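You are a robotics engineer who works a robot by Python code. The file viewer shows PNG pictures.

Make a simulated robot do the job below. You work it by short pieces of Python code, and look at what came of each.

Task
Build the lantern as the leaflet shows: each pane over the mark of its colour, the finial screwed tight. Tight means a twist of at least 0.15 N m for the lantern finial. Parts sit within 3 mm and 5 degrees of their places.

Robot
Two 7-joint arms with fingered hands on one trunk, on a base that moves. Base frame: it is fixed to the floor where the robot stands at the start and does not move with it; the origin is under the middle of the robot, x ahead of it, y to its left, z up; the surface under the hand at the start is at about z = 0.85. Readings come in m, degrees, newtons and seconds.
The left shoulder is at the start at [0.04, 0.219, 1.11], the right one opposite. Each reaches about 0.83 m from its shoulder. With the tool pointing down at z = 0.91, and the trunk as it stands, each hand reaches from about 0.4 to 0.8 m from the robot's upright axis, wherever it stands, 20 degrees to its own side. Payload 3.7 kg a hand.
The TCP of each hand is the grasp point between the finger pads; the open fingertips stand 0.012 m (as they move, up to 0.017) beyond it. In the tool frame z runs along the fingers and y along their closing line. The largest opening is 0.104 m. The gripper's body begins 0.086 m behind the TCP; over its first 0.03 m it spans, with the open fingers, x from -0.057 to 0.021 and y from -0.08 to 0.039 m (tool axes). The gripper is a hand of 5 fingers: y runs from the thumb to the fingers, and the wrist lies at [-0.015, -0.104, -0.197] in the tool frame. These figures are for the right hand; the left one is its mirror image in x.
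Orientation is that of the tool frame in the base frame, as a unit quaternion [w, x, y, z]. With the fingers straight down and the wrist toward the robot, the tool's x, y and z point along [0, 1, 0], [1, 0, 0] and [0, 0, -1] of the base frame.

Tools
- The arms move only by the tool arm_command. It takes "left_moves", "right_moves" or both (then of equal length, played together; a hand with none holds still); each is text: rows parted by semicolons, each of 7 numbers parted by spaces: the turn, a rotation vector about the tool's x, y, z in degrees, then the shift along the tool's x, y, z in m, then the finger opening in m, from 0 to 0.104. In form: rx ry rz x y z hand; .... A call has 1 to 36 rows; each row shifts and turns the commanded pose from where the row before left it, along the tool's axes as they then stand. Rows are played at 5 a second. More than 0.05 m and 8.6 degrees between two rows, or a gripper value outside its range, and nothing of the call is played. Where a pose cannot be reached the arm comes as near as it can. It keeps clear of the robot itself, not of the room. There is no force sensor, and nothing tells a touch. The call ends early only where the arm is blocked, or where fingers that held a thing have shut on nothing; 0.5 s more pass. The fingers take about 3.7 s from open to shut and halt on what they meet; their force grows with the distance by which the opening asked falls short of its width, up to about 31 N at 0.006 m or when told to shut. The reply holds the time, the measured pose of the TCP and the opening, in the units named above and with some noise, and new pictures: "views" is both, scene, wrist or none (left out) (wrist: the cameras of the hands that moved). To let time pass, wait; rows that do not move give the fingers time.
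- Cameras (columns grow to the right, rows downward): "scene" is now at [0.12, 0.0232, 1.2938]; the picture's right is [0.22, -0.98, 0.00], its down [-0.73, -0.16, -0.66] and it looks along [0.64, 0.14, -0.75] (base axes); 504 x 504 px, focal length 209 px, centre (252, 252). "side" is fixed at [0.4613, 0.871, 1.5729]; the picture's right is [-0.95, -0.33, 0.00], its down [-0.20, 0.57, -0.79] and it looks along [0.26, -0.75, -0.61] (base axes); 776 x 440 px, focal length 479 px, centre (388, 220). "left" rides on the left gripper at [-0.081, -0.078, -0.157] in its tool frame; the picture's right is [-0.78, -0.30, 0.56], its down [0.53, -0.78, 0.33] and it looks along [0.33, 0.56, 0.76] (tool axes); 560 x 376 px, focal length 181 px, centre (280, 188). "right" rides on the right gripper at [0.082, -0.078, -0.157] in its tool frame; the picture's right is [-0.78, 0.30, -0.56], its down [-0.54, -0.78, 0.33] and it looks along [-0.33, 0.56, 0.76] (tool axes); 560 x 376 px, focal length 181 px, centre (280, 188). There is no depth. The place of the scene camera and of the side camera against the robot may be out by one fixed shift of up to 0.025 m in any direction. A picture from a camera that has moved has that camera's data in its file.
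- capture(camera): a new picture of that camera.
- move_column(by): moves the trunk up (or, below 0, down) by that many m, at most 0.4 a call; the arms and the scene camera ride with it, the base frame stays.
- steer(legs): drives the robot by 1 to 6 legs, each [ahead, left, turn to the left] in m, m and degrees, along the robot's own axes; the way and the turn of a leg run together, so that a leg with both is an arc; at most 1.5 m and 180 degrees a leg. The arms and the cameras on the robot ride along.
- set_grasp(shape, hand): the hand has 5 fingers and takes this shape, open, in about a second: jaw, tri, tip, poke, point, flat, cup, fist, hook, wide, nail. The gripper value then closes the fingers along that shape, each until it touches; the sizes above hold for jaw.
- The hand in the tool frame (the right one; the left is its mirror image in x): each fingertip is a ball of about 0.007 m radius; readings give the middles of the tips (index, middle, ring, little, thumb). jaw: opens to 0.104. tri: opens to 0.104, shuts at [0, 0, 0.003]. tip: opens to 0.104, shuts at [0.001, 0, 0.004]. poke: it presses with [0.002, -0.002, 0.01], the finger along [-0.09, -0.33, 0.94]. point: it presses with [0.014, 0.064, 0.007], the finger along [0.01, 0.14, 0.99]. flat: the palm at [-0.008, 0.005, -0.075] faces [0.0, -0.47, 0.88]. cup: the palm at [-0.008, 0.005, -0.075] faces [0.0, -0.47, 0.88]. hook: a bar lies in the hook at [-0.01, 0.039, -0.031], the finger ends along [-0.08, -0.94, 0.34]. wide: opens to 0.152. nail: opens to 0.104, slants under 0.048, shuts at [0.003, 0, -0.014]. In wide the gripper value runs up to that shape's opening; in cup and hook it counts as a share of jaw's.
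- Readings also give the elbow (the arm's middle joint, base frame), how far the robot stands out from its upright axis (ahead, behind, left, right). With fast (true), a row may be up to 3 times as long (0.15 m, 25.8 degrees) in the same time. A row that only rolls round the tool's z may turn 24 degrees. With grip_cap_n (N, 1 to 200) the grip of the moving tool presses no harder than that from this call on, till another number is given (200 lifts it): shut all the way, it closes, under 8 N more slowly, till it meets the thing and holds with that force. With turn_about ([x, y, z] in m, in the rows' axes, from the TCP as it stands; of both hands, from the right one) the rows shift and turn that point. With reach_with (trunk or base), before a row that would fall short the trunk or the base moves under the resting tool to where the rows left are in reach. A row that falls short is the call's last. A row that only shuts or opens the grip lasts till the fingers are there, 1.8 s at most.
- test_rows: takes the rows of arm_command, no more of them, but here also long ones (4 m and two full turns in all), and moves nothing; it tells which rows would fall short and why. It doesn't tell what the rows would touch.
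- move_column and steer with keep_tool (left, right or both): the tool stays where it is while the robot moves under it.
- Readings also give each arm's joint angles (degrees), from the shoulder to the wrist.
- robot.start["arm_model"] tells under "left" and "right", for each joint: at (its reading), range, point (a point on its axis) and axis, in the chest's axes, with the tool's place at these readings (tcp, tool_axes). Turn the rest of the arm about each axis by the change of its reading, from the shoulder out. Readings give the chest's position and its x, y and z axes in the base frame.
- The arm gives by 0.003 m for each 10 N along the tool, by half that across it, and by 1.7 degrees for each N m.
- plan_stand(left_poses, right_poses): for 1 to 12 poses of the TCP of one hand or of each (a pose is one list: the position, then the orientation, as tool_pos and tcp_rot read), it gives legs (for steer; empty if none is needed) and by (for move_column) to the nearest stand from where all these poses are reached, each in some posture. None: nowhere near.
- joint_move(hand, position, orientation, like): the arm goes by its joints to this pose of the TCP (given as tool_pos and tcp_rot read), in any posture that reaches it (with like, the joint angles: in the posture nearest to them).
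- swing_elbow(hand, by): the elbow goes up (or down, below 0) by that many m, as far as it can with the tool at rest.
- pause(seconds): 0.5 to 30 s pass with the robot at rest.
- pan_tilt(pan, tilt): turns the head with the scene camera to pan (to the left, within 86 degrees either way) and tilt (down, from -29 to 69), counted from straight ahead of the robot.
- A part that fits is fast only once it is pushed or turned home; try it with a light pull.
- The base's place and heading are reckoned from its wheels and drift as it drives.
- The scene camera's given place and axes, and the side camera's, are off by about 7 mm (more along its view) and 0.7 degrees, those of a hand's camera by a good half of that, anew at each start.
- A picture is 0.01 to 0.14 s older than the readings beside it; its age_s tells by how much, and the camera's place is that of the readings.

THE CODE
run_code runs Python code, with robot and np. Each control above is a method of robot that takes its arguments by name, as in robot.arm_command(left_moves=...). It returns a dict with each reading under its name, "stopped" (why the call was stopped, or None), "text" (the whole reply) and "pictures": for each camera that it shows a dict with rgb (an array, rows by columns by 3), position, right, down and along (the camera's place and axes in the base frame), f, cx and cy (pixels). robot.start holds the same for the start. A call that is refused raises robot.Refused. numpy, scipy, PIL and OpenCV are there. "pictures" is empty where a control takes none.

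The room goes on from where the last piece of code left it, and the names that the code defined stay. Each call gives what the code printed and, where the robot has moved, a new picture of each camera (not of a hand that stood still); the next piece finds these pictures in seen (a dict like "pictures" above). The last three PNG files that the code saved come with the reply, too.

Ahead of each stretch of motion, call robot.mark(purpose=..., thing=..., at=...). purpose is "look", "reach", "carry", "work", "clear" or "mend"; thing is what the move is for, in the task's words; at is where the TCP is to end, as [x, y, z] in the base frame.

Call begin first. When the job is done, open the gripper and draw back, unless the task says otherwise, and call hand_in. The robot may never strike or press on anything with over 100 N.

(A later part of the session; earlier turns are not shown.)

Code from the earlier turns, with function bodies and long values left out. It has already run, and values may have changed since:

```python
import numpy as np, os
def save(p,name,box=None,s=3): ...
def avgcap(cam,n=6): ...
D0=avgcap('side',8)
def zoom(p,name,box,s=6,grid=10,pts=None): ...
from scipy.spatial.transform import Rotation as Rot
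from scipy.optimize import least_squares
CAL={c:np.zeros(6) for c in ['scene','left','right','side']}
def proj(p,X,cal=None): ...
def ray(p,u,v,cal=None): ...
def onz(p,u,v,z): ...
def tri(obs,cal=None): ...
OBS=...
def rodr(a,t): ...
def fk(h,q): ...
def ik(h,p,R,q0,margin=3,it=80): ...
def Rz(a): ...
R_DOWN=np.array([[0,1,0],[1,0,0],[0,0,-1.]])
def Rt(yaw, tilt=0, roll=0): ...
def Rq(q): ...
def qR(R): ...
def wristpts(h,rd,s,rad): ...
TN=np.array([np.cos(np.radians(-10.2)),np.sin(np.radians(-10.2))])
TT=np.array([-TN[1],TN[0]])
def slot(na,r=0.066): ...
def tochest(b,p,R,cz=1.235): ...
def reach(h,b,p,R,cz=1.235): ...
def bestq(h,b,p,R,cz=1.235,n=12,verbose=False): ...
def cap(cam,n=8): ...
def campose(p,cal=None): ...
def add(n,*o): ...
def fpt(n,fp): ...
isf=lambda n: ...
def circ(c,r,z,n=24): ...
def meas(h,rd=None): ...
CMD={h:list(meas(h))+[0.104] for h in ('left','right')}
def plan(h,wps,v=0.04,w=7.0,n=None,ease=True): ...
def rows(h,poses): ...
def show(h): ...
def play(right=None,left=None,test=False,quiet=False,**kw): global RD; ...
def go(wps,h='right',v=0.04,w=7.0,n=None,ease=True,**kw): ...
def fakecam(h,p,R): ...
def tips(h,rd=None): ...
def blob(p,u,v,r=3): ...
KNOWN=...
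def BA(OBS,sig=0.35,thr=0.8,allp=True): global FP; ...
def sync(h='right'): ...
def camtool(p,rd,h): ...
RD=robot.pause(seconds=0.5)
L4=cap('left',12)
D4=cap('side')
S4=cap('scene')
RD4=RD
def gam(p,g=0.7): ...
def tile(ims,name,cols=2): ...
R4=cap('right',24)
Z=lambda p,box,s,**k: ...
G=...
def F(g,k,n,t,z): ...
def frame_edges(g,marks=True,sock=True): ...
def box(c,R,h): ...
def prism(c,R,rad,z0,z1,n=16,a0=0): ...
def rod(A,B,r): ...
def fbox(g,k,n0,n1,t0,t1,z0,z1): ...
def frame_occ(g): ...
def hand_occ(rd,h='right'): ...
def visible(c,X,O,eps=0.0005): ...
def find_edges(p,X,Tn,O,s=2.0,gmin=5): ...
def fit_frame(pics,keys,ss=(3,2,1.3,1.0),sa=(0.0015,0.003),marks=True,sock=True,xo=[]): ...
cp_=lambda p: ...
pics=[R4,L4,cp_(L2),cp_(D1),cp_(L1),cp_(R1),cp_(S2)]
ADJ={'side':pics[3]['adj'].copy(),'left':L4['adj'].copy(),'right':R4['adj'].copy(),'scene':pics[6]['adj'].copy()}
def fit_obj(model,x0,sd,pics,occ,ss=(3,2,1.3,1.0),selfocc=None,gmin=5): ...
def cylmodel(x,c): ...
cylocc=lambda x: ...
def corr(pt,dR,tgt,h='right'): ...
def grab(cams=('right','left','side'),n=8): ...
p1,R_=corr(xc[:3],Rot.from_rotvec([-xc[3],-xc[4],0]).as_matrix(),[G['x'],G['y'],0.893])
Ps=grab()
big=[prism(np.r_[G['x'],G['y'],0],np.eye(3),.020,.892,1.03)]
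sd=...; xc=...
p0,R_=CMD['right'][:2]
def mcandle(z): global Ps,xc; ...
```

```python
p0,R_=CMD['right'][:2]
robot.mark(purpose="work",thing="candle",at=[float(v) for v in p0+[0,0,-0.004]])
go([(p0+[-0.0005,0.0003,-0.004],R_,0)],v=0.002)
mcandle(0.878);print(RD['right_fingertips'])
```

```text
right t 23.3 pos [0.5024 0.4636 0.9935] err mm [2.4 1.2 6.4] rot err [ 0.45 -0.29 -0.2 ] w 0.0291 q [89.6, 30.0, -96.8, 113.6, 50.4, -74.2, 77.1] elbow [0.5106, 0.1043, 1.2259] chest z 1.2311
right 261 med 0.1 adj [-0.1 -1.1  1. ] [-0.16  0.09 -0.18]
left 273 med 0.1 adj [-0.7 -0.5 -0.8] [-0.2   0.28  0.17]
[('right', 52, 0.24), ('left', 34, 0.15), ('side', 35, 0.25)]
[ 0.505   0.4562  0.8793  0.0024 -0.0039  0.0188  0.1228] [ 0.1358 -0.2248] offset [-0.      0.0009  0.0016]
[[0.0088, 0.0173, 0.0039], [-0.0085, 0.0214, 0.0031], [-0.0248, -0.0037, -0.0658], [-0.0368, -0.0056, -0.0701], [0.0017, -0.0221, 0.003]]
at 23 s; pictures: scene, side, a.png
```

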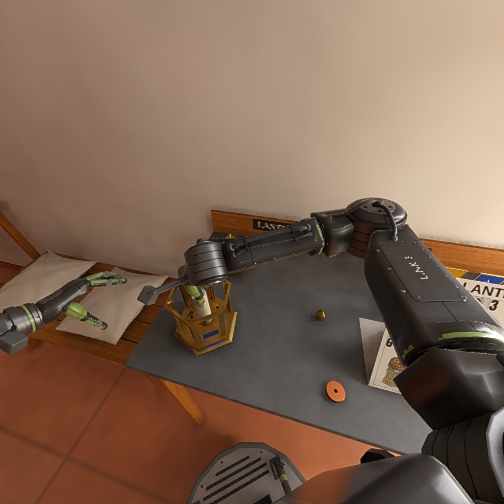

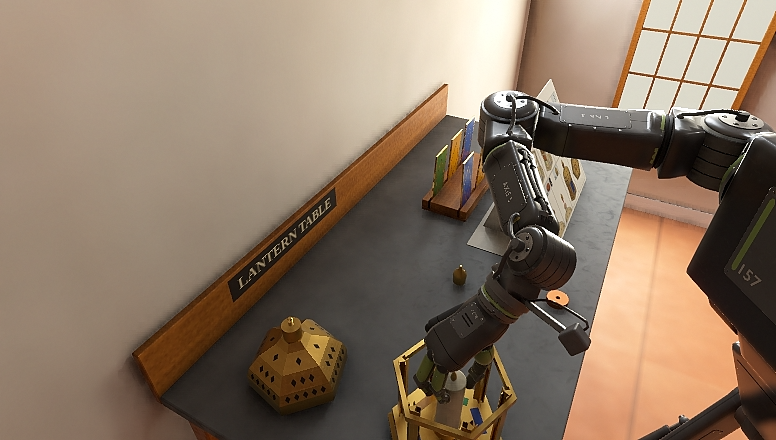

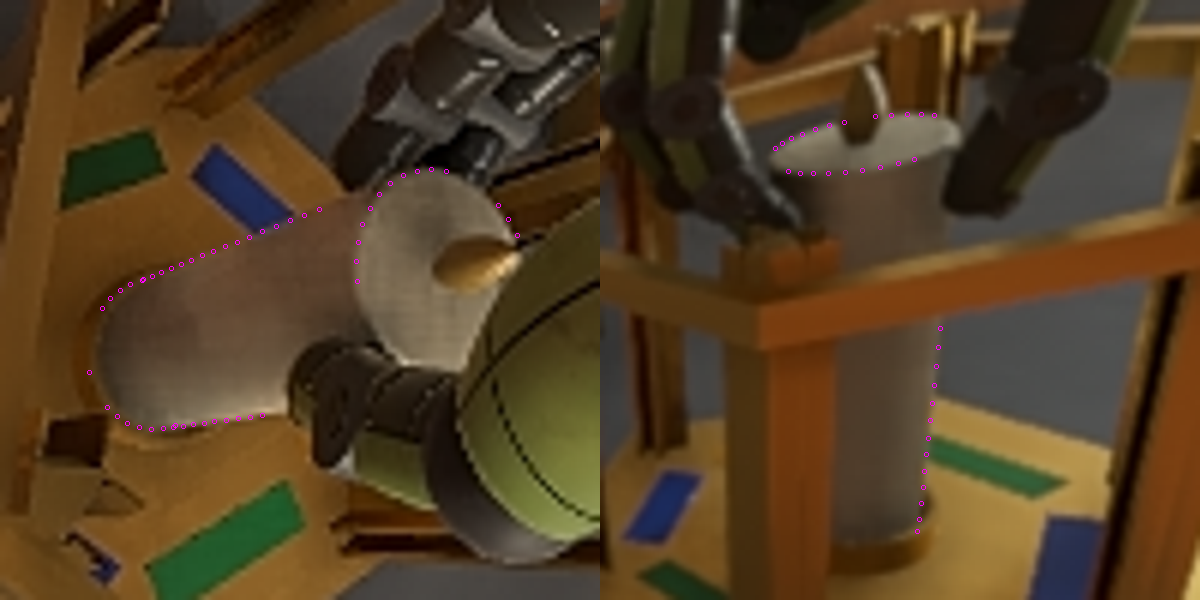

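```python
p0,R_=CMD['right'][:2]
robot.mark(purpose="clear",thing="candle",at=[float(v) for v in p0+[0,0,0.07]])
p1=p0+[0.0005,0,0.0055]
play([(p1,R_,0.0),(p1,R_,0.05)])
sync();p1=CMD['right'][0]
go([(p1+[0,0,0.062],R_,0.05)],v=0.025)
YR=-10.3
A1=np.array([0.650,-0.250])
robot.mark(purpose="reach",thing="amber pane",at=[0.650,-0.250,0.995])
wps=[([0.56,0.33,1.11],Rt(30),0.04,0.06),([0.67,0.02,1.12],Rt(5),0.03,0.12),(np.r_[A1+[0.004,0.03],1.10],Rt(YR),0.03,0.03),(np.r_[A1,1.05],Rt(YR),0.03)]
go(wps,test=True,v=0.045)
go(wps,v=0.045)
R5=cap('right',12);D5=cap('side');L5=cap('left');S5=cap('scene');RD5=RD
print(camtool(R5,RD,'right'),RD['right_fingertips'])
zoom(R5,'a.png',(130,130,400,376),4.5)
zoom(D5,'b.png',(410,30,600,230),6)
```

```text
right t 24.9 pos [0.5027 0.4617 0.9925] err mm [ 2.2 -0.7 -0.1] rot err [ 0.08  0.01 -0.05] w 0.0502 q [89.6, 30.0, -96.8, 113.6, 50.9, -74.3, 76.9] elbow [0.5106, 0.1043, 1.2259] chest z 1.2295
right t 26.2 pos [0.5033 0.4617 1.0544] err mm [ 0.6  0.  -0.1] rot err [ 0.08  0.01 -0.05] w 0.0502 q [96.4, 30.5, -92.4, 113.8, 60.2, -77.9, 73.5] elbow [0.5051, 0.1038, 1.2602] chest z 1.2293
19 every row is in reach
right fingertips at the last pose, as now bent (base frame): [[0.68, -0.247, 1.045], [0.677, -0.264, 1.045], [0.636, -0.274, 1.105], [0.633, -0.284, 1.111], [0.615, -0.244, 1.046]]
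right t 31.2 pos [ 0.6477 -0.2504  1.0489] err mm [-2.3 -0.4 -1.1] rot err [-0.07  0.09 -0.  ] w 0.0287 q [103.7, 109.1, -93.3, 78.8, 79.5, -61.8, 6.8] elbow [0.2541, -0.2044, 1.2096] chest z 1.2271
(array([ 0.0832, -0.0782, -0.158 ]), array([-38.6154,  38.5117, 143.6885])) [[0.0078, 0.0222, 0.0041], [-0.0083, 0.022, 0.0041], [-0.0248, -0.0075, -0.0551], [-0.0366, -0.0094, -0.0628], [0.0006, -0.0222, 0.003]]
at 31 s; pictures: scene, right, side, a.png, b.png
```

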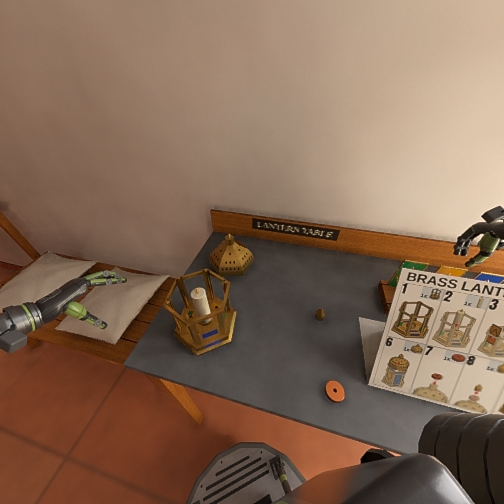

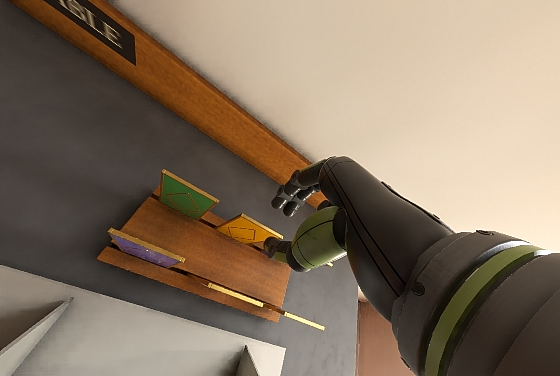

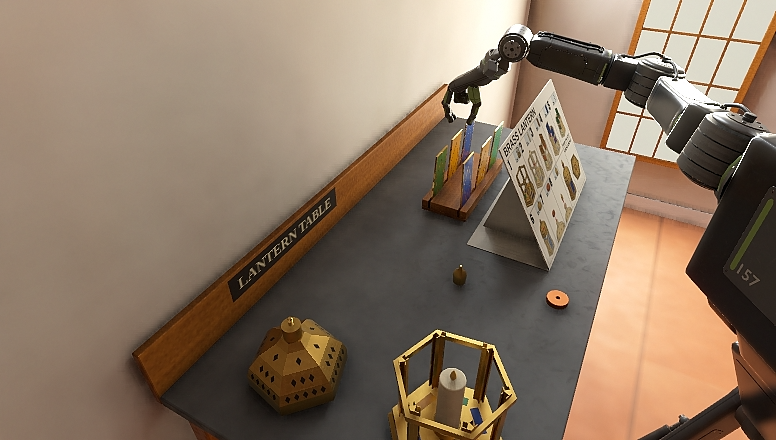

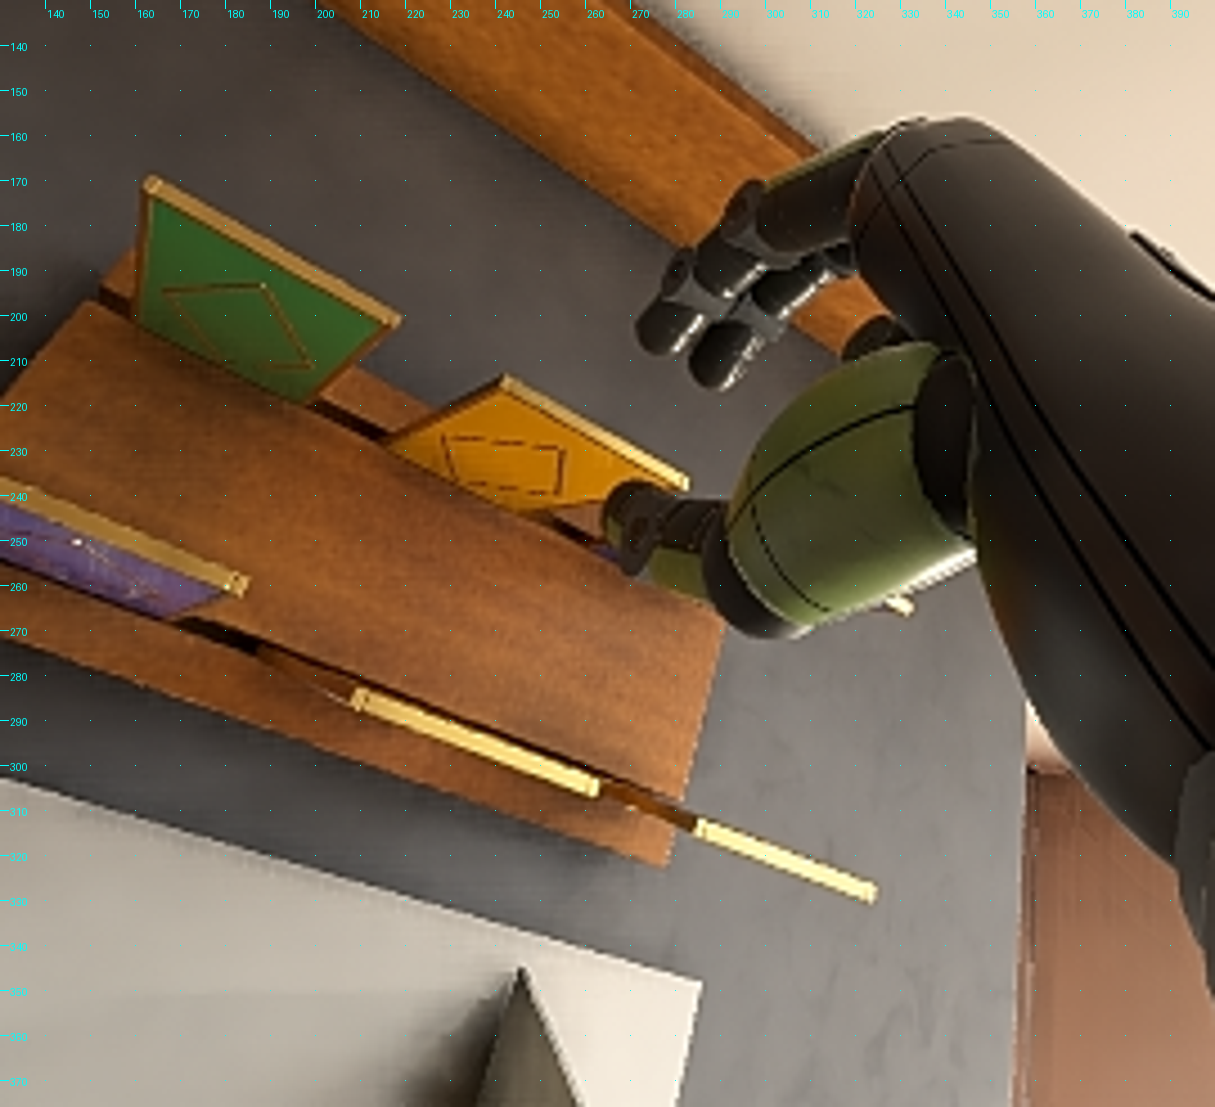

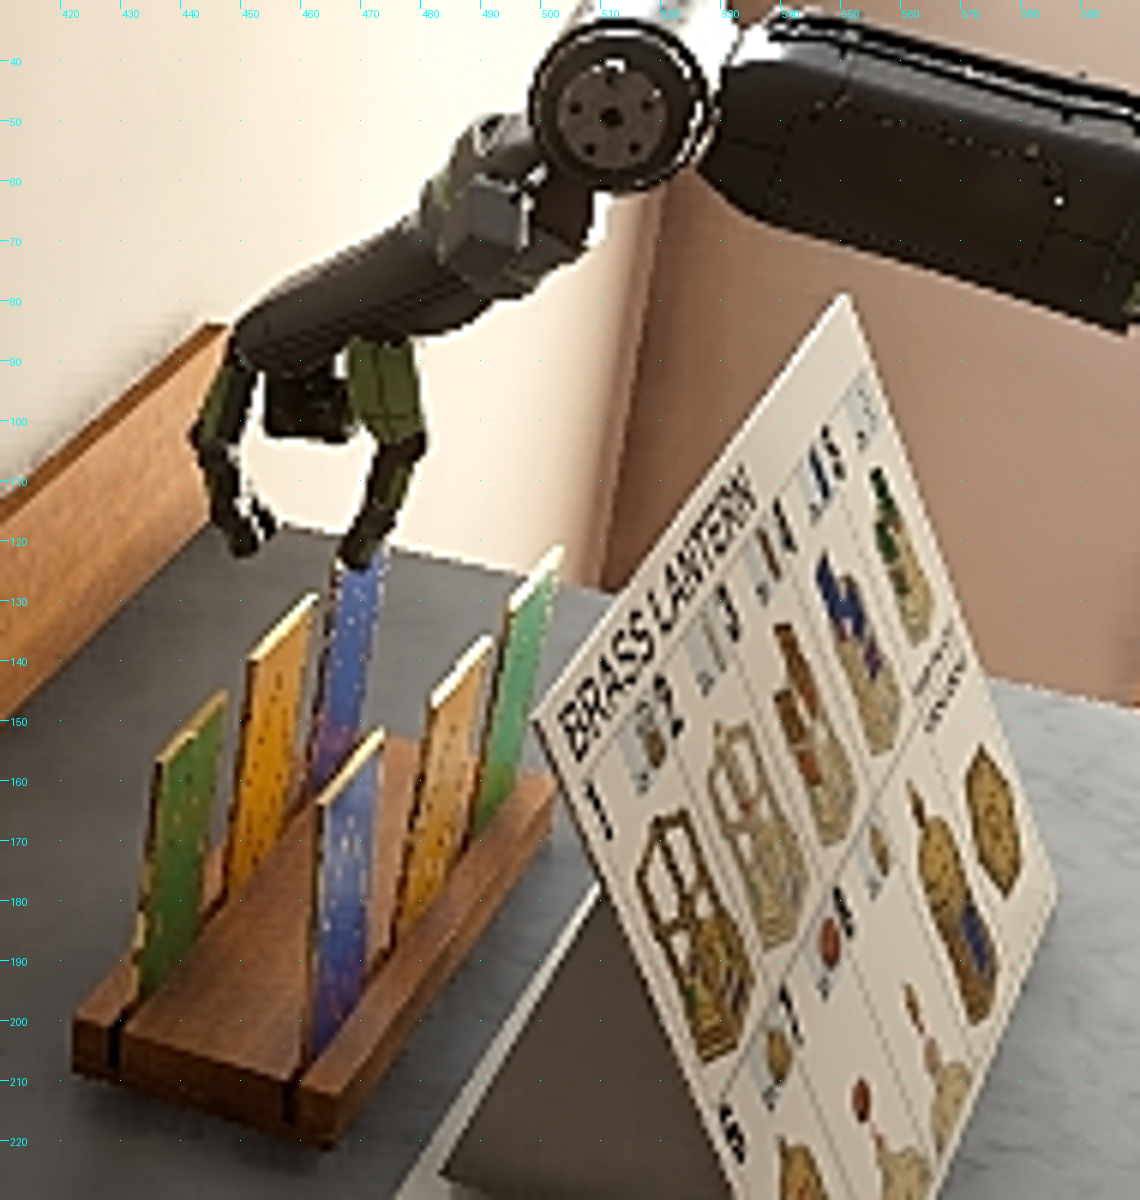

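```python
add('g1TL',(R5,162.5,170.3));add('g1TR',(R5,218,201.3));add('a1TL',(R5,241.3,214));add('a1TR',(R5,282.5,237.3),(D0,462,129))
add('b1TR',(R5,185,260),(D0,473.3,151.3));add('a2TL',(R5,208,284.7),(D0,482,147.5));add('a2TR',(R5,263,305),(D0,491.3,136))
add('g2TL',(R5,284.5,313.2),(D0,495,131.8));add('g2TR',(R5,324.3,329),(D0,503,121.3));add('b2TR',(R5,332.7,265.3),(D0,475.6,115.6))
add('leafTL',(D0,498.3,149.8))
T=tips('right',RD5)
KNOWN+=[(D5,T[0],450.8,120.2,.7),(D5,T[4],468.7,122.2,.7)]
FPg=np.array([G['x'],G['y'],G['a'],G['ro']/np.cos(np.pi/6),G['zr'],G['mr'],G['zf']])
for n in [n for n in OBS if isf(n)]: OBS[n]=[]
for p in pics:
    q=cp_(p)
    for k in range(6):
        for t in 'rm':
            n=t+str(k);u,v=proj(p,fpt(n,FPg))[0]
            if 0<u<p['rgb'].shape[1] and 0<v<p['rgb'].shape[0]: add(n,(q,u,v))
old={c:campose(p) for c,p in [('side',pics[3]),('left',L4),('scene',S4),('right',R4)]}
CALold={k:v.copy() for k,v in CAL.items()}
PX=BA(OBS)
for n in ['g1','a1','b1','a2','g2']:
    A,B=PX[n+'TL'],PX[n+'TR'];print(n,(A+B)/2,np.linalg.norm(A-B),np.degrees(np.arctan2(*(A-B)[[1,0]]))-90)
print('R5 only')
for n,(a,b) in {'g1':((162.5,170.3),(218,201.3)),'a1':((241.3,214),(282.5,237.3)),'a2':((208,284.7),(263,305)),'g2':((284.5,313.2),(324.3,329))}.items():
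    A=onz(R5,*a,1.003);B=onz(R5,*b,1.003);print(n,(A+B)/2,np.linalg.norm(A-B),np.degrees(np.arctan2(*(A-B)[[1,0]]))-90)
```

```text
washer [0.3559 0.1073 0.8629] [('scene', 0, [0.1, 1.5]), ('scene', 0, [-0.8, -1.5])]
fintip [0.5578 0.1109 0.8939] [('left', 0, [0.1, 0.8]), ('scene', 0, [-1.2, -0.9])]
wick [0.7677 0.2306 0.9944] []
leafBL [0.3769 0.0231 0.8566] [('scene', 0, [0.4, 1.3]), ('scene', 0, [-0.8, -1.7])]
leafTR [ 0.4537 -0.4225  1.1119] []
leafBR [ 0.3055 -0.3909  0.8533] [('scene', 0, [0.0, 2.5]), ('scene', 0, [-1.9, -0.4])]
leafTL [ 0.5262 -0.0037  1.1144] [('scene', 0, [1.3, 1.3])]
leafback [ 0.5658 -0.0092  0.8557] []
roofc [0.7098 0.3705 0.8513] []
rackc [ 0.703  -0.1147  0.8808] []
g1TL [ 0.6768 -0.1259  1.0031] []
b1TL [ 0.6086 -0.1121  1.0053] []
signBL [0.949 0.353 0.899] []
m4 [0.5051 0.4044 0.8784] []
g1TR [ 0.6649 -0.1896  1.0036] []
a1TL [ 0.6601 -0.2208  1.0035] []
stud [0.7782 0.4203 0.9909] [('left', 1, [0.8, 0.3])]
r0 [0.5941 0.4532 1.0022] [('right', 1, [0.2, -0.8])]
r1 [0.552  0.5303 1.0022] [('right', 1, [-0.1, -0.9])]
r2 [0.4641 0.5324 1.0022] [('right', 1, [-0.5, -0.8]), ('left', 1, [-1.1, -0.4])]
r3 [0.4184 0.4573 1.0022] [('left', 1, [-1.3, -0.3])]
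r4 [0.4606 0.3802 1.0022] []
r5 [0.5484 0.3782 1.0022] []
m0 [0.5509 0.4797 0.8784] []
m1 [0.5075 0.5062 0.8784] []
m2 [0.4628 0.4817 0.8784] [('left', 1, [-0.8, -0.2])]
m3 [0.4616 0.4309 0.8784] []
m5 [0.5497 0.4288 0.8784] []
dA [0.7553 0.4531 0.9302] []
dB [0.7403 0.4169 0.9303] []
dC [0.7638 0.3859 0.9303] []
dF [0.7945 0.4576 0.9293] []
eB [0.7185 0.4142 0.9088] []
eC [0.7559 0.3662 0.9084] []
eA [0.742  0.4704 0.9081] []
a1TR [ 0.6477 -0.2836  1.005 ] []
b1TR [ 0.5981 -0.1786  1.004 ] []
a2TL [ 0.5809 -0.2071  1.0022] []
a2TR [ 0.5698 -0.272   1.003 ] []
g2TL [ 0.5641 -0.3044  1.    ] []
g2TR [ 0.5522 -0.3679  1.0023] []
b2TR [ 0.6319 -0.3867  0.9987] []
known [('right', [1.3, 2.8]), ('right', [0.7, 3.0]), ('right', [3.3, 1.0]), ('left', [1.7, 0.5]), ('left', [0.6, -0.3]), ('side', [0.7, -0.2]), ('side', [-0.7, -0.1]), ('scene', [-0.4, -1.0]), ('side', [0.5, -0.5]), ('side', [0.2, -0.2])]
scene [ 0.0109 -0.0127 -0.0072] [ 0.3911 -0.215  -0.2379] sd [0.0013 0.0014 0.0007] [0.1011 0.1065 0.0673]
left [-0.0005 -0.0016  0.0032] [-0.3088  0.3398 -0.0579] sd [0.0008 0.0008 0.0008] [0.0636 0.0642 0.0507]
right [-0.     -0.0017 -0.0019] [ 0.0869 -0.1151  0.4106] sd [0.0006 0.0008 0.0006] [0.0387 0.0407 0.0531]
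side [ 0.0041 -0.0199  0.0058] [-0.399   0.0635  0.447 ] sd [0.0011 0.0014 0.0011] [0.0769 0.0647 0.0617]
st0 [ 0.0008 -0.001   0.0013] [ 0.0072 -0.0176 -0.1936] sd [0.0007 0.0009 0.0007] [0.029  0.0349 0.0581]
FP [ 0.5063  0.4553 -0.0235  0.0879  1.0022  0.0509  0.8784] -1.3440295680625804 [0.0004 0.0006 0.0014 0.0002 0.0007 0.0001 0.0007]
g1 [ 0.6708 -0.1578  1.0033] 0.06481305975970414 -10.567888506423031
a1 [ 0.6539 -0.2522  1.0042] 0.06404213398093282 -11.138737454331206
b1 [ 0.6033 -0.1454  1.0046] 0.06737760328409795 -9.030049553050489
a2 [ 0.5753 -0.2396  1.0026] 0.06583731019711407 -9.75944905538617
g2 [ 0.5582 -0.3361  1.0011] 0.06464025098817594 -10.651613710026496
R5 only
g1 [ 0.6708 -0.1579  1.003 ] 0.06464408498266835 -10.025972025546935
a1 [ 0.6542 -0.2529  1.003 ] 0.06500460009267597 -10.308144384100672
a2 [ 0.5754 -0.2395  1.003 ] 0.06599099819083924 -9.642968565416112
g2 [ 0.5584 -0.3347  1.003 ] 0.06608157862801872 -10.638671155494293
at 31 s; pictures: none, as the robot has not moved
```

```python
for c,p in [('side',pics[3]),('left',L4),('scene',S4),('right',R4)]:
    c0,Rn=campose(cp_(p));ADJ[c]=np.r_[Rn.T@(old[c][0]-c0),Rot.from_matrix(Rn.T@old[c][1]).as_rotvec()];print(c,ADJ[c])
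PANES={'g1':(0.6707,-0.1585),'a1':(0.6540,-0.2535),'b2':(0.6372,-0.3485),'b1':(0.6025,-0.1462),'a2':(0.5753,-0.2402),'g2':(0.5583,-0.3354)}
print(onz(R5,185,260,1.003),[round(float(np.dot(v,TN)),4) for v in PANES.values()])
YR=-10.1
sync()
go([(np.r_[PANES['a1'],1.02],Rt(YR),0.024,0.01),(np.r_[PANES['a1'],0.996],Rt(YR),0.024)],v=0.018)
R6=cap('right',6);D6=cap('side',6)
print(camtool(R6,RD,'right'),RD['right_fingertips'])
top=np.array([np.r_[PANES['a1']+s*TT*0.0325,1.003] for s in(-1,0,1)])
tile([Z(R6,(220,170,340,290),5,pts=proj(R6,top)),Z(D6,(420,40,560,180),4.3)],'a.png')
```

```text
side [-0.0009  0.003   0.0004  0.0033  0.004   0.002 ]
left [-0.002   0.      0.0001  0.001   0.0051  0.0053]
scene [ 0.0011  0.0034 -0.0027  0.0026  0.0012  0.0065]
right [-0.0016 -0.0002 -0.0017  0.0013  0.0025  0.0019]
[ 0.5981 -0.1787  1.003 ] [0.6882, 0.6886, 0.6888, 0.6189, 0.6087, 0.6089]
right t 32.5 pos [ 0.6549 -0.2531  0.9948] err mm [ 0.9  0.4 -1.2] rot err [ 0.01  0.16 -0.29] w 0.0243 q [101.8, 108.1, -102.6, 76.4, 82.5, -51.1, 7.0] elbow [0.2572, -0.2036, 1.2069] chest z 1.2271
(array([ 0.0826, -0.0791, -0.1585]), array([-38.5027,  38.5334, 143.6806])) [[0.0088, 0.0196, 0.0043], [-0.0095, 0.0195, 0.0043], [-0.0248, -0.0075, -0.0551], [-0.0358, -0.0077, -0.062], [-0.0003, -0.0201, 0.0027]]
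at 33 s; pictures: scene, right, side, a.png
```

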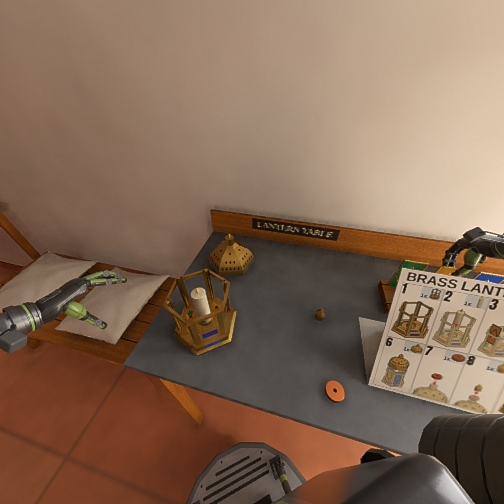

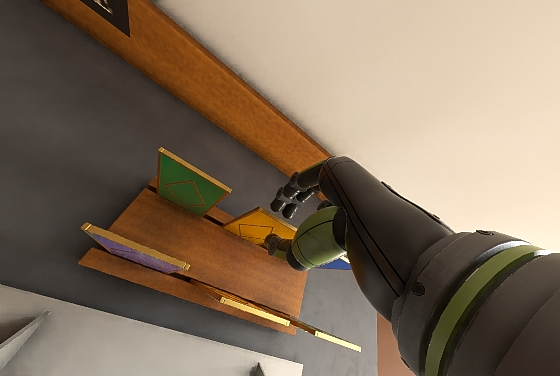

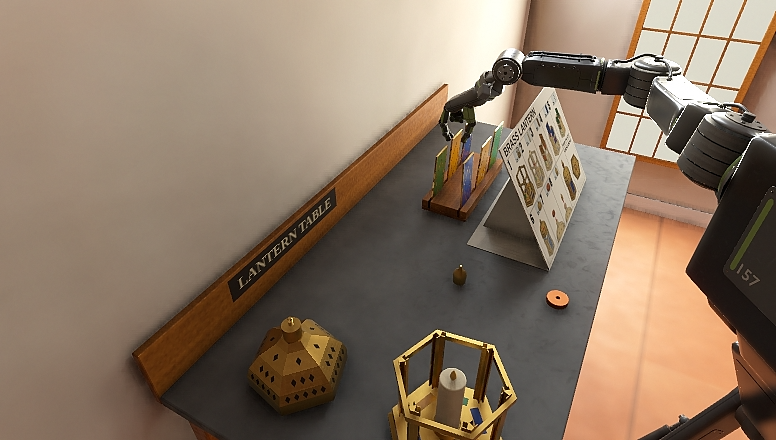

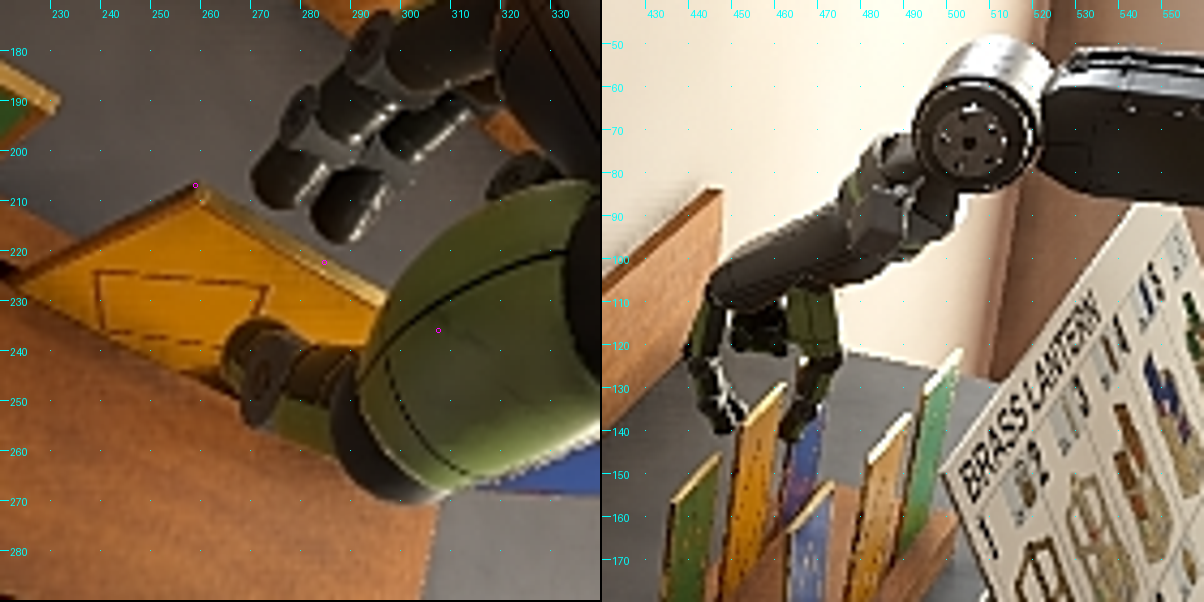

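```python
p0,R_=CMD['right'][:2]
play([(p0,R_,0.0)],grip_cap_n=12)
print(RD['right_fingertips'])
Ra=cap('right',4)
robot.mark(purpose="carry",thing="amber pane",at=[float(v) for v in F(G,5,0.065,0,1.015)])
go([(p0+[0,0,0.03],R_,0,0,0.012),(p0+[0,0,0.175],R_,0,0,0.035)])
print(RD['right_fingertips'])
R7=cap('right',8);D7=cap('side',8);S7=cap('scene');RD7=RD
tile([Z(Ra,(210,170,330,290),5),Z(R7,(210,170,330,290),5),Z(D7,(410,50,530,170),5),Z(S7,(404,170,504,290),5)],'a.png')
```

```text
right t 34.2 pos [ 0.6551 -0.2528  0.9947] err mm [ 1.1  0.7 -1.3] rot err [-0.07  0.09 -0.29] w 0.0 q [101.8, 108.2, -102.6, 76.5, 82.5, -51.0, 7.1] elbow [0.2572, -0.2036, 1.2069] chest z 1.2271
[[0.0079, 0.0049, 0.0045], [-0.0087, 0.0064, 0.0036], [-0.0238, -0.0075, -0.0606], [-0.0363, -0.0079, -0.0664], [0.0, -0.0076, 0.0028]]
right t 36.4 pos [ 0.653  -0.2543  1.1711] err mm [-1.  -0.8  0.1] rot err [ 0.09  0.07 -0.13] w 0.0 q [107.6, 100.3, -73.3, 70.2, 72.8, -83.6, 1.5] elbow [0.2955, -0.1935, 1.2255] chest z 1.2309
[[0.0103, 0.0034, 0.0045], [-0.0088, 0.0071, 0.0041], [-0.0246, -0.0051, -0.0654], [-0.0372, -0.0061, -0.0699], [0.0, -0.0076, 0.0028]]
at 36 s; pictures: scene, right, side, a.png
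```

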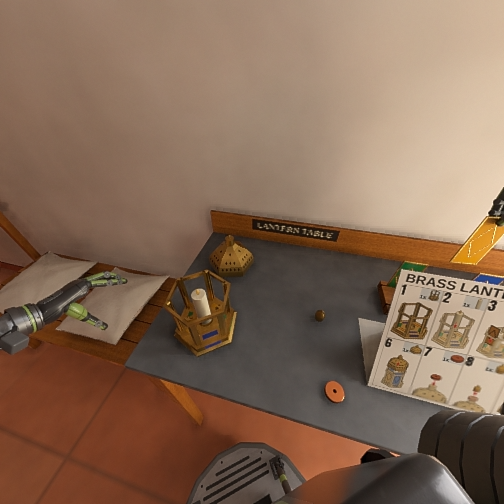

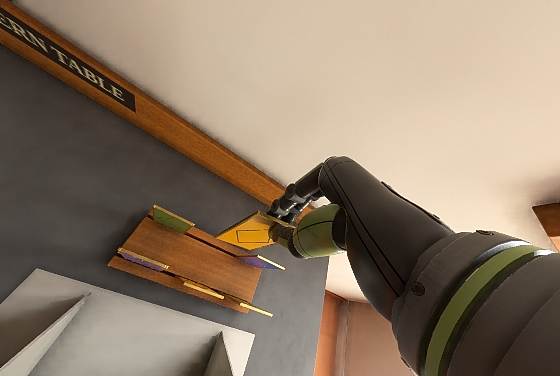

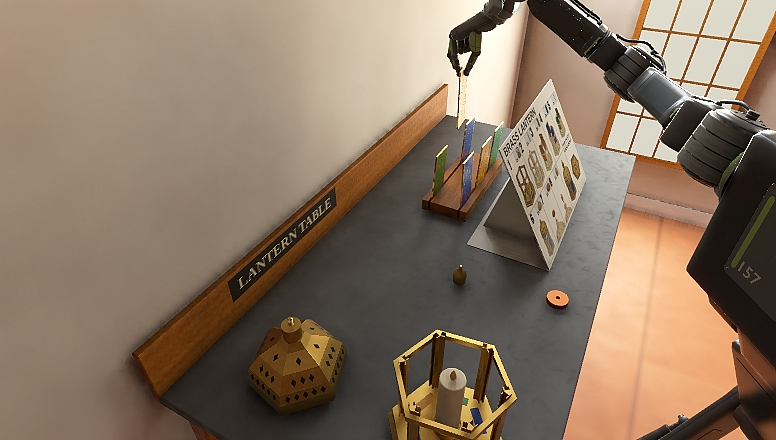

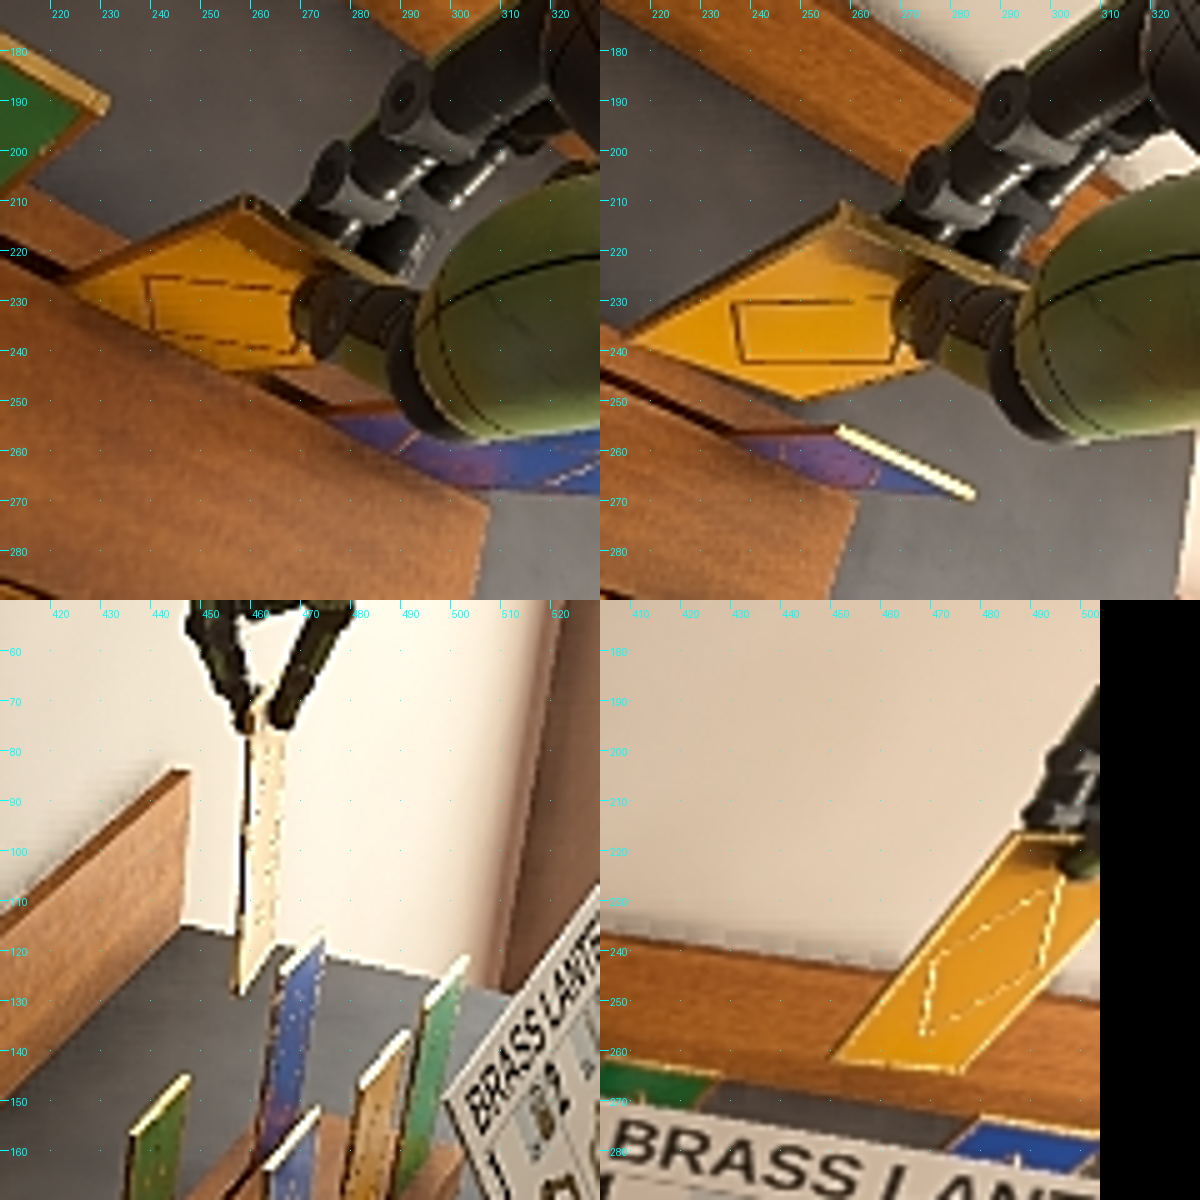

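```python
def Rp(x): return Rot.from_euler('ZYX',x[3:6]).as_matrix()
def panemodel(x,c=None):
    W,L,T=x[6:9];R=Rp(x);X=[];Tn=[]
    for n in(-T/2,T/2):
        for t in(-W/2,W/2):
            z=np.linspace(.03,.97,24)*L;X.append(np.stack([0*z+n,0*z+t,z],1));Tn.append(np.tile([0,0,1.],(24,1)))
        for z in(0,L):
            t=np.linspace(-.45,.45,14)*W;X.append(np.stack([0*t+n,t,0*t+z],1));Tn.append(np.tile([0,1.,0],(14,1)))
    return np.vstack(X)@R.T+x[:3],np.vstack(Tn)@R.T
def paneocc(x,m=0.0003): return [box(x[:3]+Rp(x)@[0,0,x[7]/2],Rp(x),np.array([x[8]/2,x[6]/2,x[7]/2])+m)]
BL=tri([(R7,214.3,237.5),(D7,457.7,129.3),(S7,450,262.3)]);BR=tri([(R7,249.5,250),(D7,464.5,119),(S7,476.5,264.6)]);TL=tri([(R7,258.3,211.5),(S7,487,215.7)])
print(BL,BR,TL,np.linalg.norm(TL-BL),np.linalg.norm(BL-BR))
z=(TL-BL)/np.linalg.norm(TL-BL);t=BL-BR;t-=z*(t@z);t/=np.linalg.norm(t)
e=Rot.from_matrix(np.array([np.cross(t,z),t,z]).T).as_euler('ZYX')
xp,sd=fit_obj(panemodel,np.r_[(BL+BR)/2,e,0.065,np.linalg.norm(TL-BL),0.0045],[.005]*3+[.05]*3+[.001,.004,.0005],[R7,D7,S7],hand_occ(RD),ss=(2,1.5,1),selfocc=paneocc)
print(xp,np.degrees(xp[3:6]),sd)
def inhand(x):
    t,Q=meas('right');return Q.T@(x[:3]-t),Q.T@Rp(x)
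IH=inhand(xp);print(IH[0])
tile([Z(R7,(210,170,330,290),5,pts=R7['oe']),Z(D7,(430,60,500,140),7.5,pts=D7['oe']),Z(S7,(434,200,504,280),7.5,pts=S7['oe'])],'a.png')
```

```text
[ 0.6482 -0.2237  1.033 ] [ 0.6435 -0.287   1.0334] [ 0.6547 -0.223   1.1791] 0.14630094687820952 0.06348942557307084
[('right', 72, 0.13), ('side', 87, 0.21), ('scene', 83, 0.24)]
[ 0.6472 -0.2565  1.0321 -0.0643  0.0414  0.0047  0.066   0.1447  0.003 ] [-3.6841  2.3737  0.2715] [0.0002 0.0003 0.0004 0.0042 0.0024 0.0032 0.0004 0.0006 0.0001]
[-0.0034 -0.0051  0.139 ]
at 36 s; pictures: a.png
```

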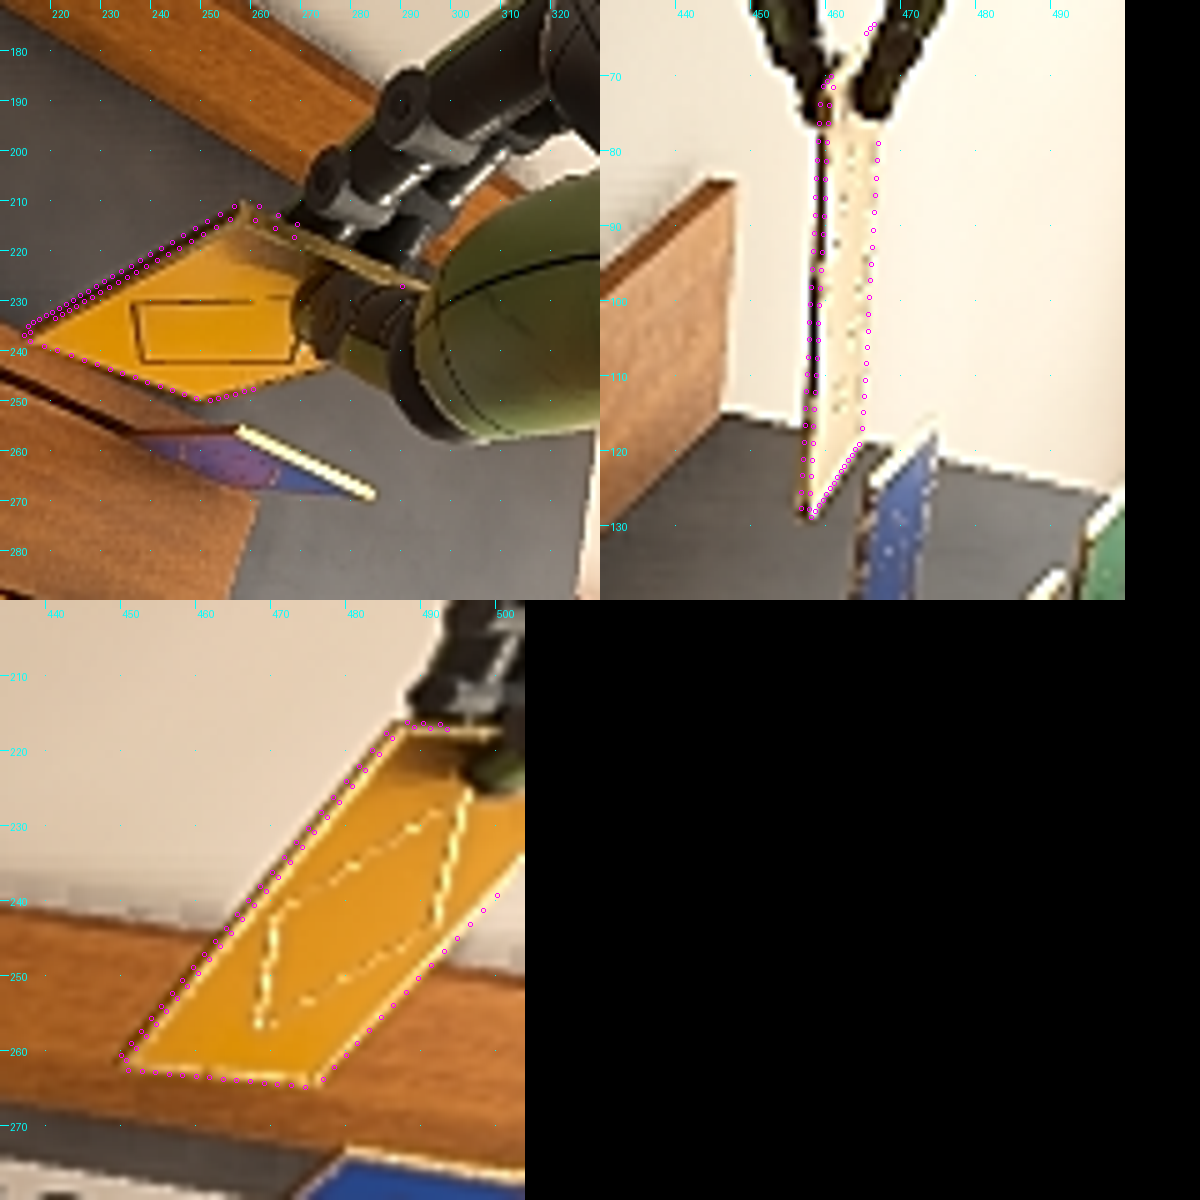

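```python
for p in pics: p['adj']=ADJ[p['cam']].copy() if p in [] else p['adj']*0
R4['adj']=ADJ['right'].copy();L4['adj']=ADJ['left'].copy();pics[2]['adj']=ADJ['left'].copy();pics[3]['adj']=ADJ['side'].copy();pics[6]['adj']=ADJ['scene'].copy()
fit_frame(pics,[k for k in G if k not in('si','so','zs')],sock=False)
print({k:round(float(v),5) for k,v in G.items()},np.degrees(G['a']))
ADJ={'side':pics[3]['adj'].copy(),'left':L4['adj'].copy(),'right':R4['adj'].copy(),'scene':pics[6]['adj'].copy()}
def loc(k,X):
    a=G['a']+(k+.5)*np.pi/3;d=np.array(X)[:2]-[G['x'],G['y']];return np.array([d@[np.cos(a),np.sin(a)],d@[-np.sin(a),np.cos(a)],X[2]])
def onn(p,u,v,k,n):
    c,d=ray(p,u,v);a=loc(k,c);b=loc(k,c+d)-a;return a+b*(n-a[0])/b[0]
def ont(p,u,v,k,t):
    c,d=ray(p,u,v);a=loc(k,c);b=loc(k,c+d)-a;return a+b*(t-a[1])/b[1]
print('top',onn(L4,409.3,140,2,G['po']),onn(L4,424,137.3,2,G['po']),onn(L4,519.8,117.3,2,G['po']))
zt=G['zr']+0.008
for nm,k,uv in [('out corner',4,(265.3,308)),('in corner',4,(266.3,294.5)),('side',4,(270.3,304)),('in lip',4,(272,291.5)),('out lip',4,(275,299.5)),('side',3,(262,305)),('in lip',3,(261,292)),('out lip',3,(255.5,301)),('back',2,(201,252.6)),('back',2,(211,253.5)),('inlip',2,(212,246.3)),('inlip',3,(216.5,258.5)),('outlip',3,(210,269)),('outlip in',3,(211,266)),('inlip',1,(228.7,184)),('outlip',1,(226,177.5))]:
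    print(nm,k,loc(k,onz(R4,*uv,zt)))
print('groove L4',ont(L4,505.3,105,3,0.028),ont(L4,502.3,105,3,0.028),ont(L4,513,107,3,0.028),ont(L4,516.3,107,3,0.028))
print('groove R4 floor',[loc(4,onz(R4,*uv,G['zf'])) for uv in [(259,265.5),(259.5,268.5)]])
def slotpose(k,yaw,z,n=None):
    Rw=Rz(np.degrees(G['a'])+yaw);Q=Rw@IH[1].T
    return F(G,k,GN if n is None else n,0,z)-Q@IH[0],Q
GN=0.0645
p1,Q=slotpose(5,-30,1.022)
sync();p0=CMD['right'][0]
wps=[([0.65,0.03,1.185],Rt(-15),0,0.12),(p1+[0,0,0.025],Q,0,0.02),(p1,Q,0,0,0.015)]
go(wps,test=True)
```

```text
right 255 med 0.11 adj [-0.2 -0.5 -0.9] [ 0.16 -0.02 -0.09]
left 307 med 0.11 adj [-1.7 -0.8  0.2] [-0.06  0.07  0.2 ]
left 362 med 0.12 adj [-0.  -0.4 -0.1] [-0.12  0.    0.14]
side 328 med 0.1 adj [-0.7  2.1  0.4] [ 0.12  0.04 -0.05]
left 292 med 0.1 adj [ 0.4 -0.7 -0.5] [-0.14 -0.07 -0.01]
right 412 med 0.12 adj [-0.7  0.6  0.2] [-0.08  0.04  0.  ]
scene 411 med 0.1 adj [ 1.8  0.7 -0.8] [ 0.05 -0.08  0.1 ]
{'x': 0.50636, 'y': 0.45551, 'a': -0.02335, 'ro': 0.07613, 'ri': 0.06924, 'zr': 1.00191, 'zb': 0.99213, 'zf': 0.8779, 'rb': 0.07722, 'mr': 0.05095, 'ml': 0.02168, 'mw': 0.0067, 'po': 0.06923, 'pt': 0.02801, 'so': 0.0225, 'si': 0.021, 'zs': 0.88812} -1.3379951199566955
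top [ 0.0692 -0.0401  1.0105] [ 0.0692 -0.0277  1.0099] [0.0692 0.0401 1.0089]
out corner 4 [ 0.0694 -0.0406  1.0099]
in corner 4 [ 0.0597 -0.0346  1.0099]
side 4 [ 0.0695 -0.0343  1.0099]
in lip 4 [ 0.0608 -0.0277  1.0099]
out lip 4 [ 0.0691 -0.0279  1.0099]
side 3 [0.0695 0.0351 1.0099]
in lip 3 [0.0609 0.0279 1.0099]
out lip 3 [0.07   0.0269 1.0099]
back 2 [0.0695 0.0342 1.0099]
back 2 [0.0607 0.0344 1.0099]
inlip 2 [0.061  0.028  1.0099]
inlip 3 [ 0.0607 -0.0285  1.0099]
outlip 3 [ 0.0706 -0.0276  1.0099]
outlip in 3 [ 0.0683 -0.0285  1.0099]
inlip 1 [0.0609 0.0281 1.0099]
outlip 1 [0.0689 0.0282 1.0099]
groove L4 [0.0622 0.028  0.998 ] [0.0601 0.028  0.9983] [0.0681 0.028  0.9948] [0.0704 0.028  0.9944]
groove R4 floor [array([0.0619, 0.0306, 0.8779]), array([0.0668, 0.0294, 0.8779])]
21 every row is in reach
right fingertips at the last pose, as now bent (base frame): [[0.575, 0.431, 1.159], [0.565, 0.414, 1.159], [0.544, 0.411, 1.227], [0.535, 0.402, 1.232], [0.559, 0.431, 1.159]]
at 36 s; pictures: scene, side
```

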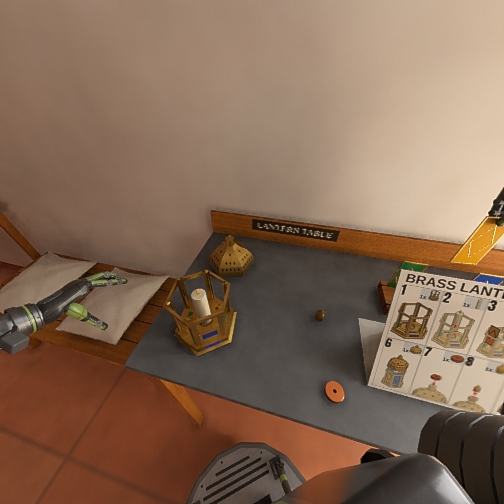

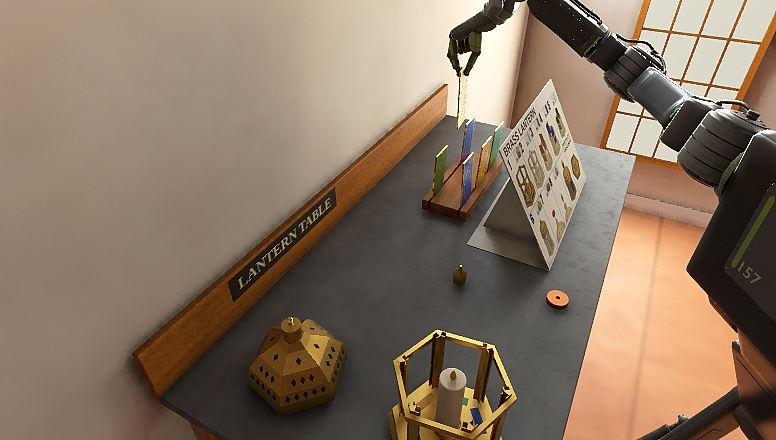

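```python
GN=0.065
p1,Q=slotpose(5,-30,1.021)
wps=[([0.65,0.03,1.185],Rt(-15),0,0.12),(p1+[0,0,0.025],Q,0,0.02),(p1,Q,0,0,0.015)]
go(wps)
print(RD['right_fingertips'])
PLACED=[]
CANDLE=[prism(np.r_[G['x'],G['y'],0],np.eye(3),.0225,.87,.889),prism(np.r_[G['x'],G['y'],0],np.eye(3),.020,.87,1.004),prism(np.r_[G['x'],G['y'],0],np.eye(3),.005,1.0,1.021)]
PD=[0.0655,0.1465,0.0035]
def placed_occ(): return CANDLE+[fbox(G,k,.0625,.0675,-.034,.034,G['zf'],G['zf']+.148) for k in PLACED]
def mpane(k,ss=(3,2,1.3,1),free=False,cams=('right','left','side'),x0=None,upd=True,sdim=(.0003,.0005,.0002)):
    global Ps,xp,IH
    t,Q=meas('right')
    if x0 is None: x0=np.r_[t+Q@IH[0],Rot.from_matrix(Q@IH[1]).as_euler('ZYX'),PD]
    Ps=grab(cams)
    fit_frame(Ps,['x','y','a'] if free else [],ss=(3,2,1.3,1),xo=placed_occ()+paneocc(x0,.003),sock=False)
    xp,sd=fit_obj(panemodel,x0,[.005]*3+[.05]*3+list(sdim),Ps,hand_occ(RD)+frame_occ(G)+placed_occ(),ss=ss,selfocc=paneocc)
    R=Rp(xp);a=np.degrees(G['a'])+(k+.5)*60
    print('foot',np.round(loc(k,xp[:3])*1e3,1),'top',np.round(loc(k,xp[:3]+R@[0,0,xp[7]])*1e3,1),'yaw err',round((np.degrees(xp[3])-a+90)%180-90,2),'tilt',np.degrees(xp[4:6]).round(2),'dims',xp[6:],'sd',(sd[:3]*1e3).round(2))
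    if upd: IH=inhand(xp);print('in hand',IH[0],Rot.from_matrix(R_DOWN@IH[1]).as_euler('ZYX',degrees=True))
    ims=[]
    for p in Ps:
        u,v=proj(p,F(G,k,GN,0,1.02))[0].astype(int);u=min(u,p['rgb'].shape[1]-50);v=min(v,p['rgb'].shape[0]-50);ims.append(Z(p,(u-50,v-50,u+50,v+50),6,pts=p['oe'],grid=0))
    tile(ims,'a.png')
mpane(5,sdim=(.001,.002,.0005))
```

```text
right t 41.9 pos [0.5651 0.4253 1.163 ] err mm [1.7 0.7 2.9] rot err [ 0.26 -0.08 -0.02] w 0.0 q [124.6, 10.5, -114.6, 84.5, 94.9, -102.6, 126.8] elbow [0.4443, 0.188, 1.4043] chest z 1.2292
[[0.0081, 0.0038, 0.0046], [-0.0091, 0.0061, 0.0027], [-0.0258, -0.0042, -0.0661], [-0.0373, -0.005, -0.0704], [0.0, -0.0076, 0.0028]]
right 372 med 0.11 adj [-0.  -0.8  1.1] [ 0.15 -0.02 -0.07]
left 328 med 0.11 adj [-1.5 -0.6  0.7] [-0.06  0.    0.26]
side 287 med 0.1 adj [-0.6  2.   0.4] [ 0.11  0.03 -0.06]
[('right', 77, 0.11), ('left', 66, 0.24), ('side', 85, 0.1)]
foot [  65.6    2.5 1024.1] top [  66.3    1.9 1169.6] yaw err 0.03 tilt [0.28 0.21] dims [0.0657 0.1456 0.0032] sd [0.09 0.17 0.19]
in hand [-0.0031 -0.0053  0.1388] [6.5852 2.4998 0.1324]
at 42 s; pictures: scene, right, side, a.png
```

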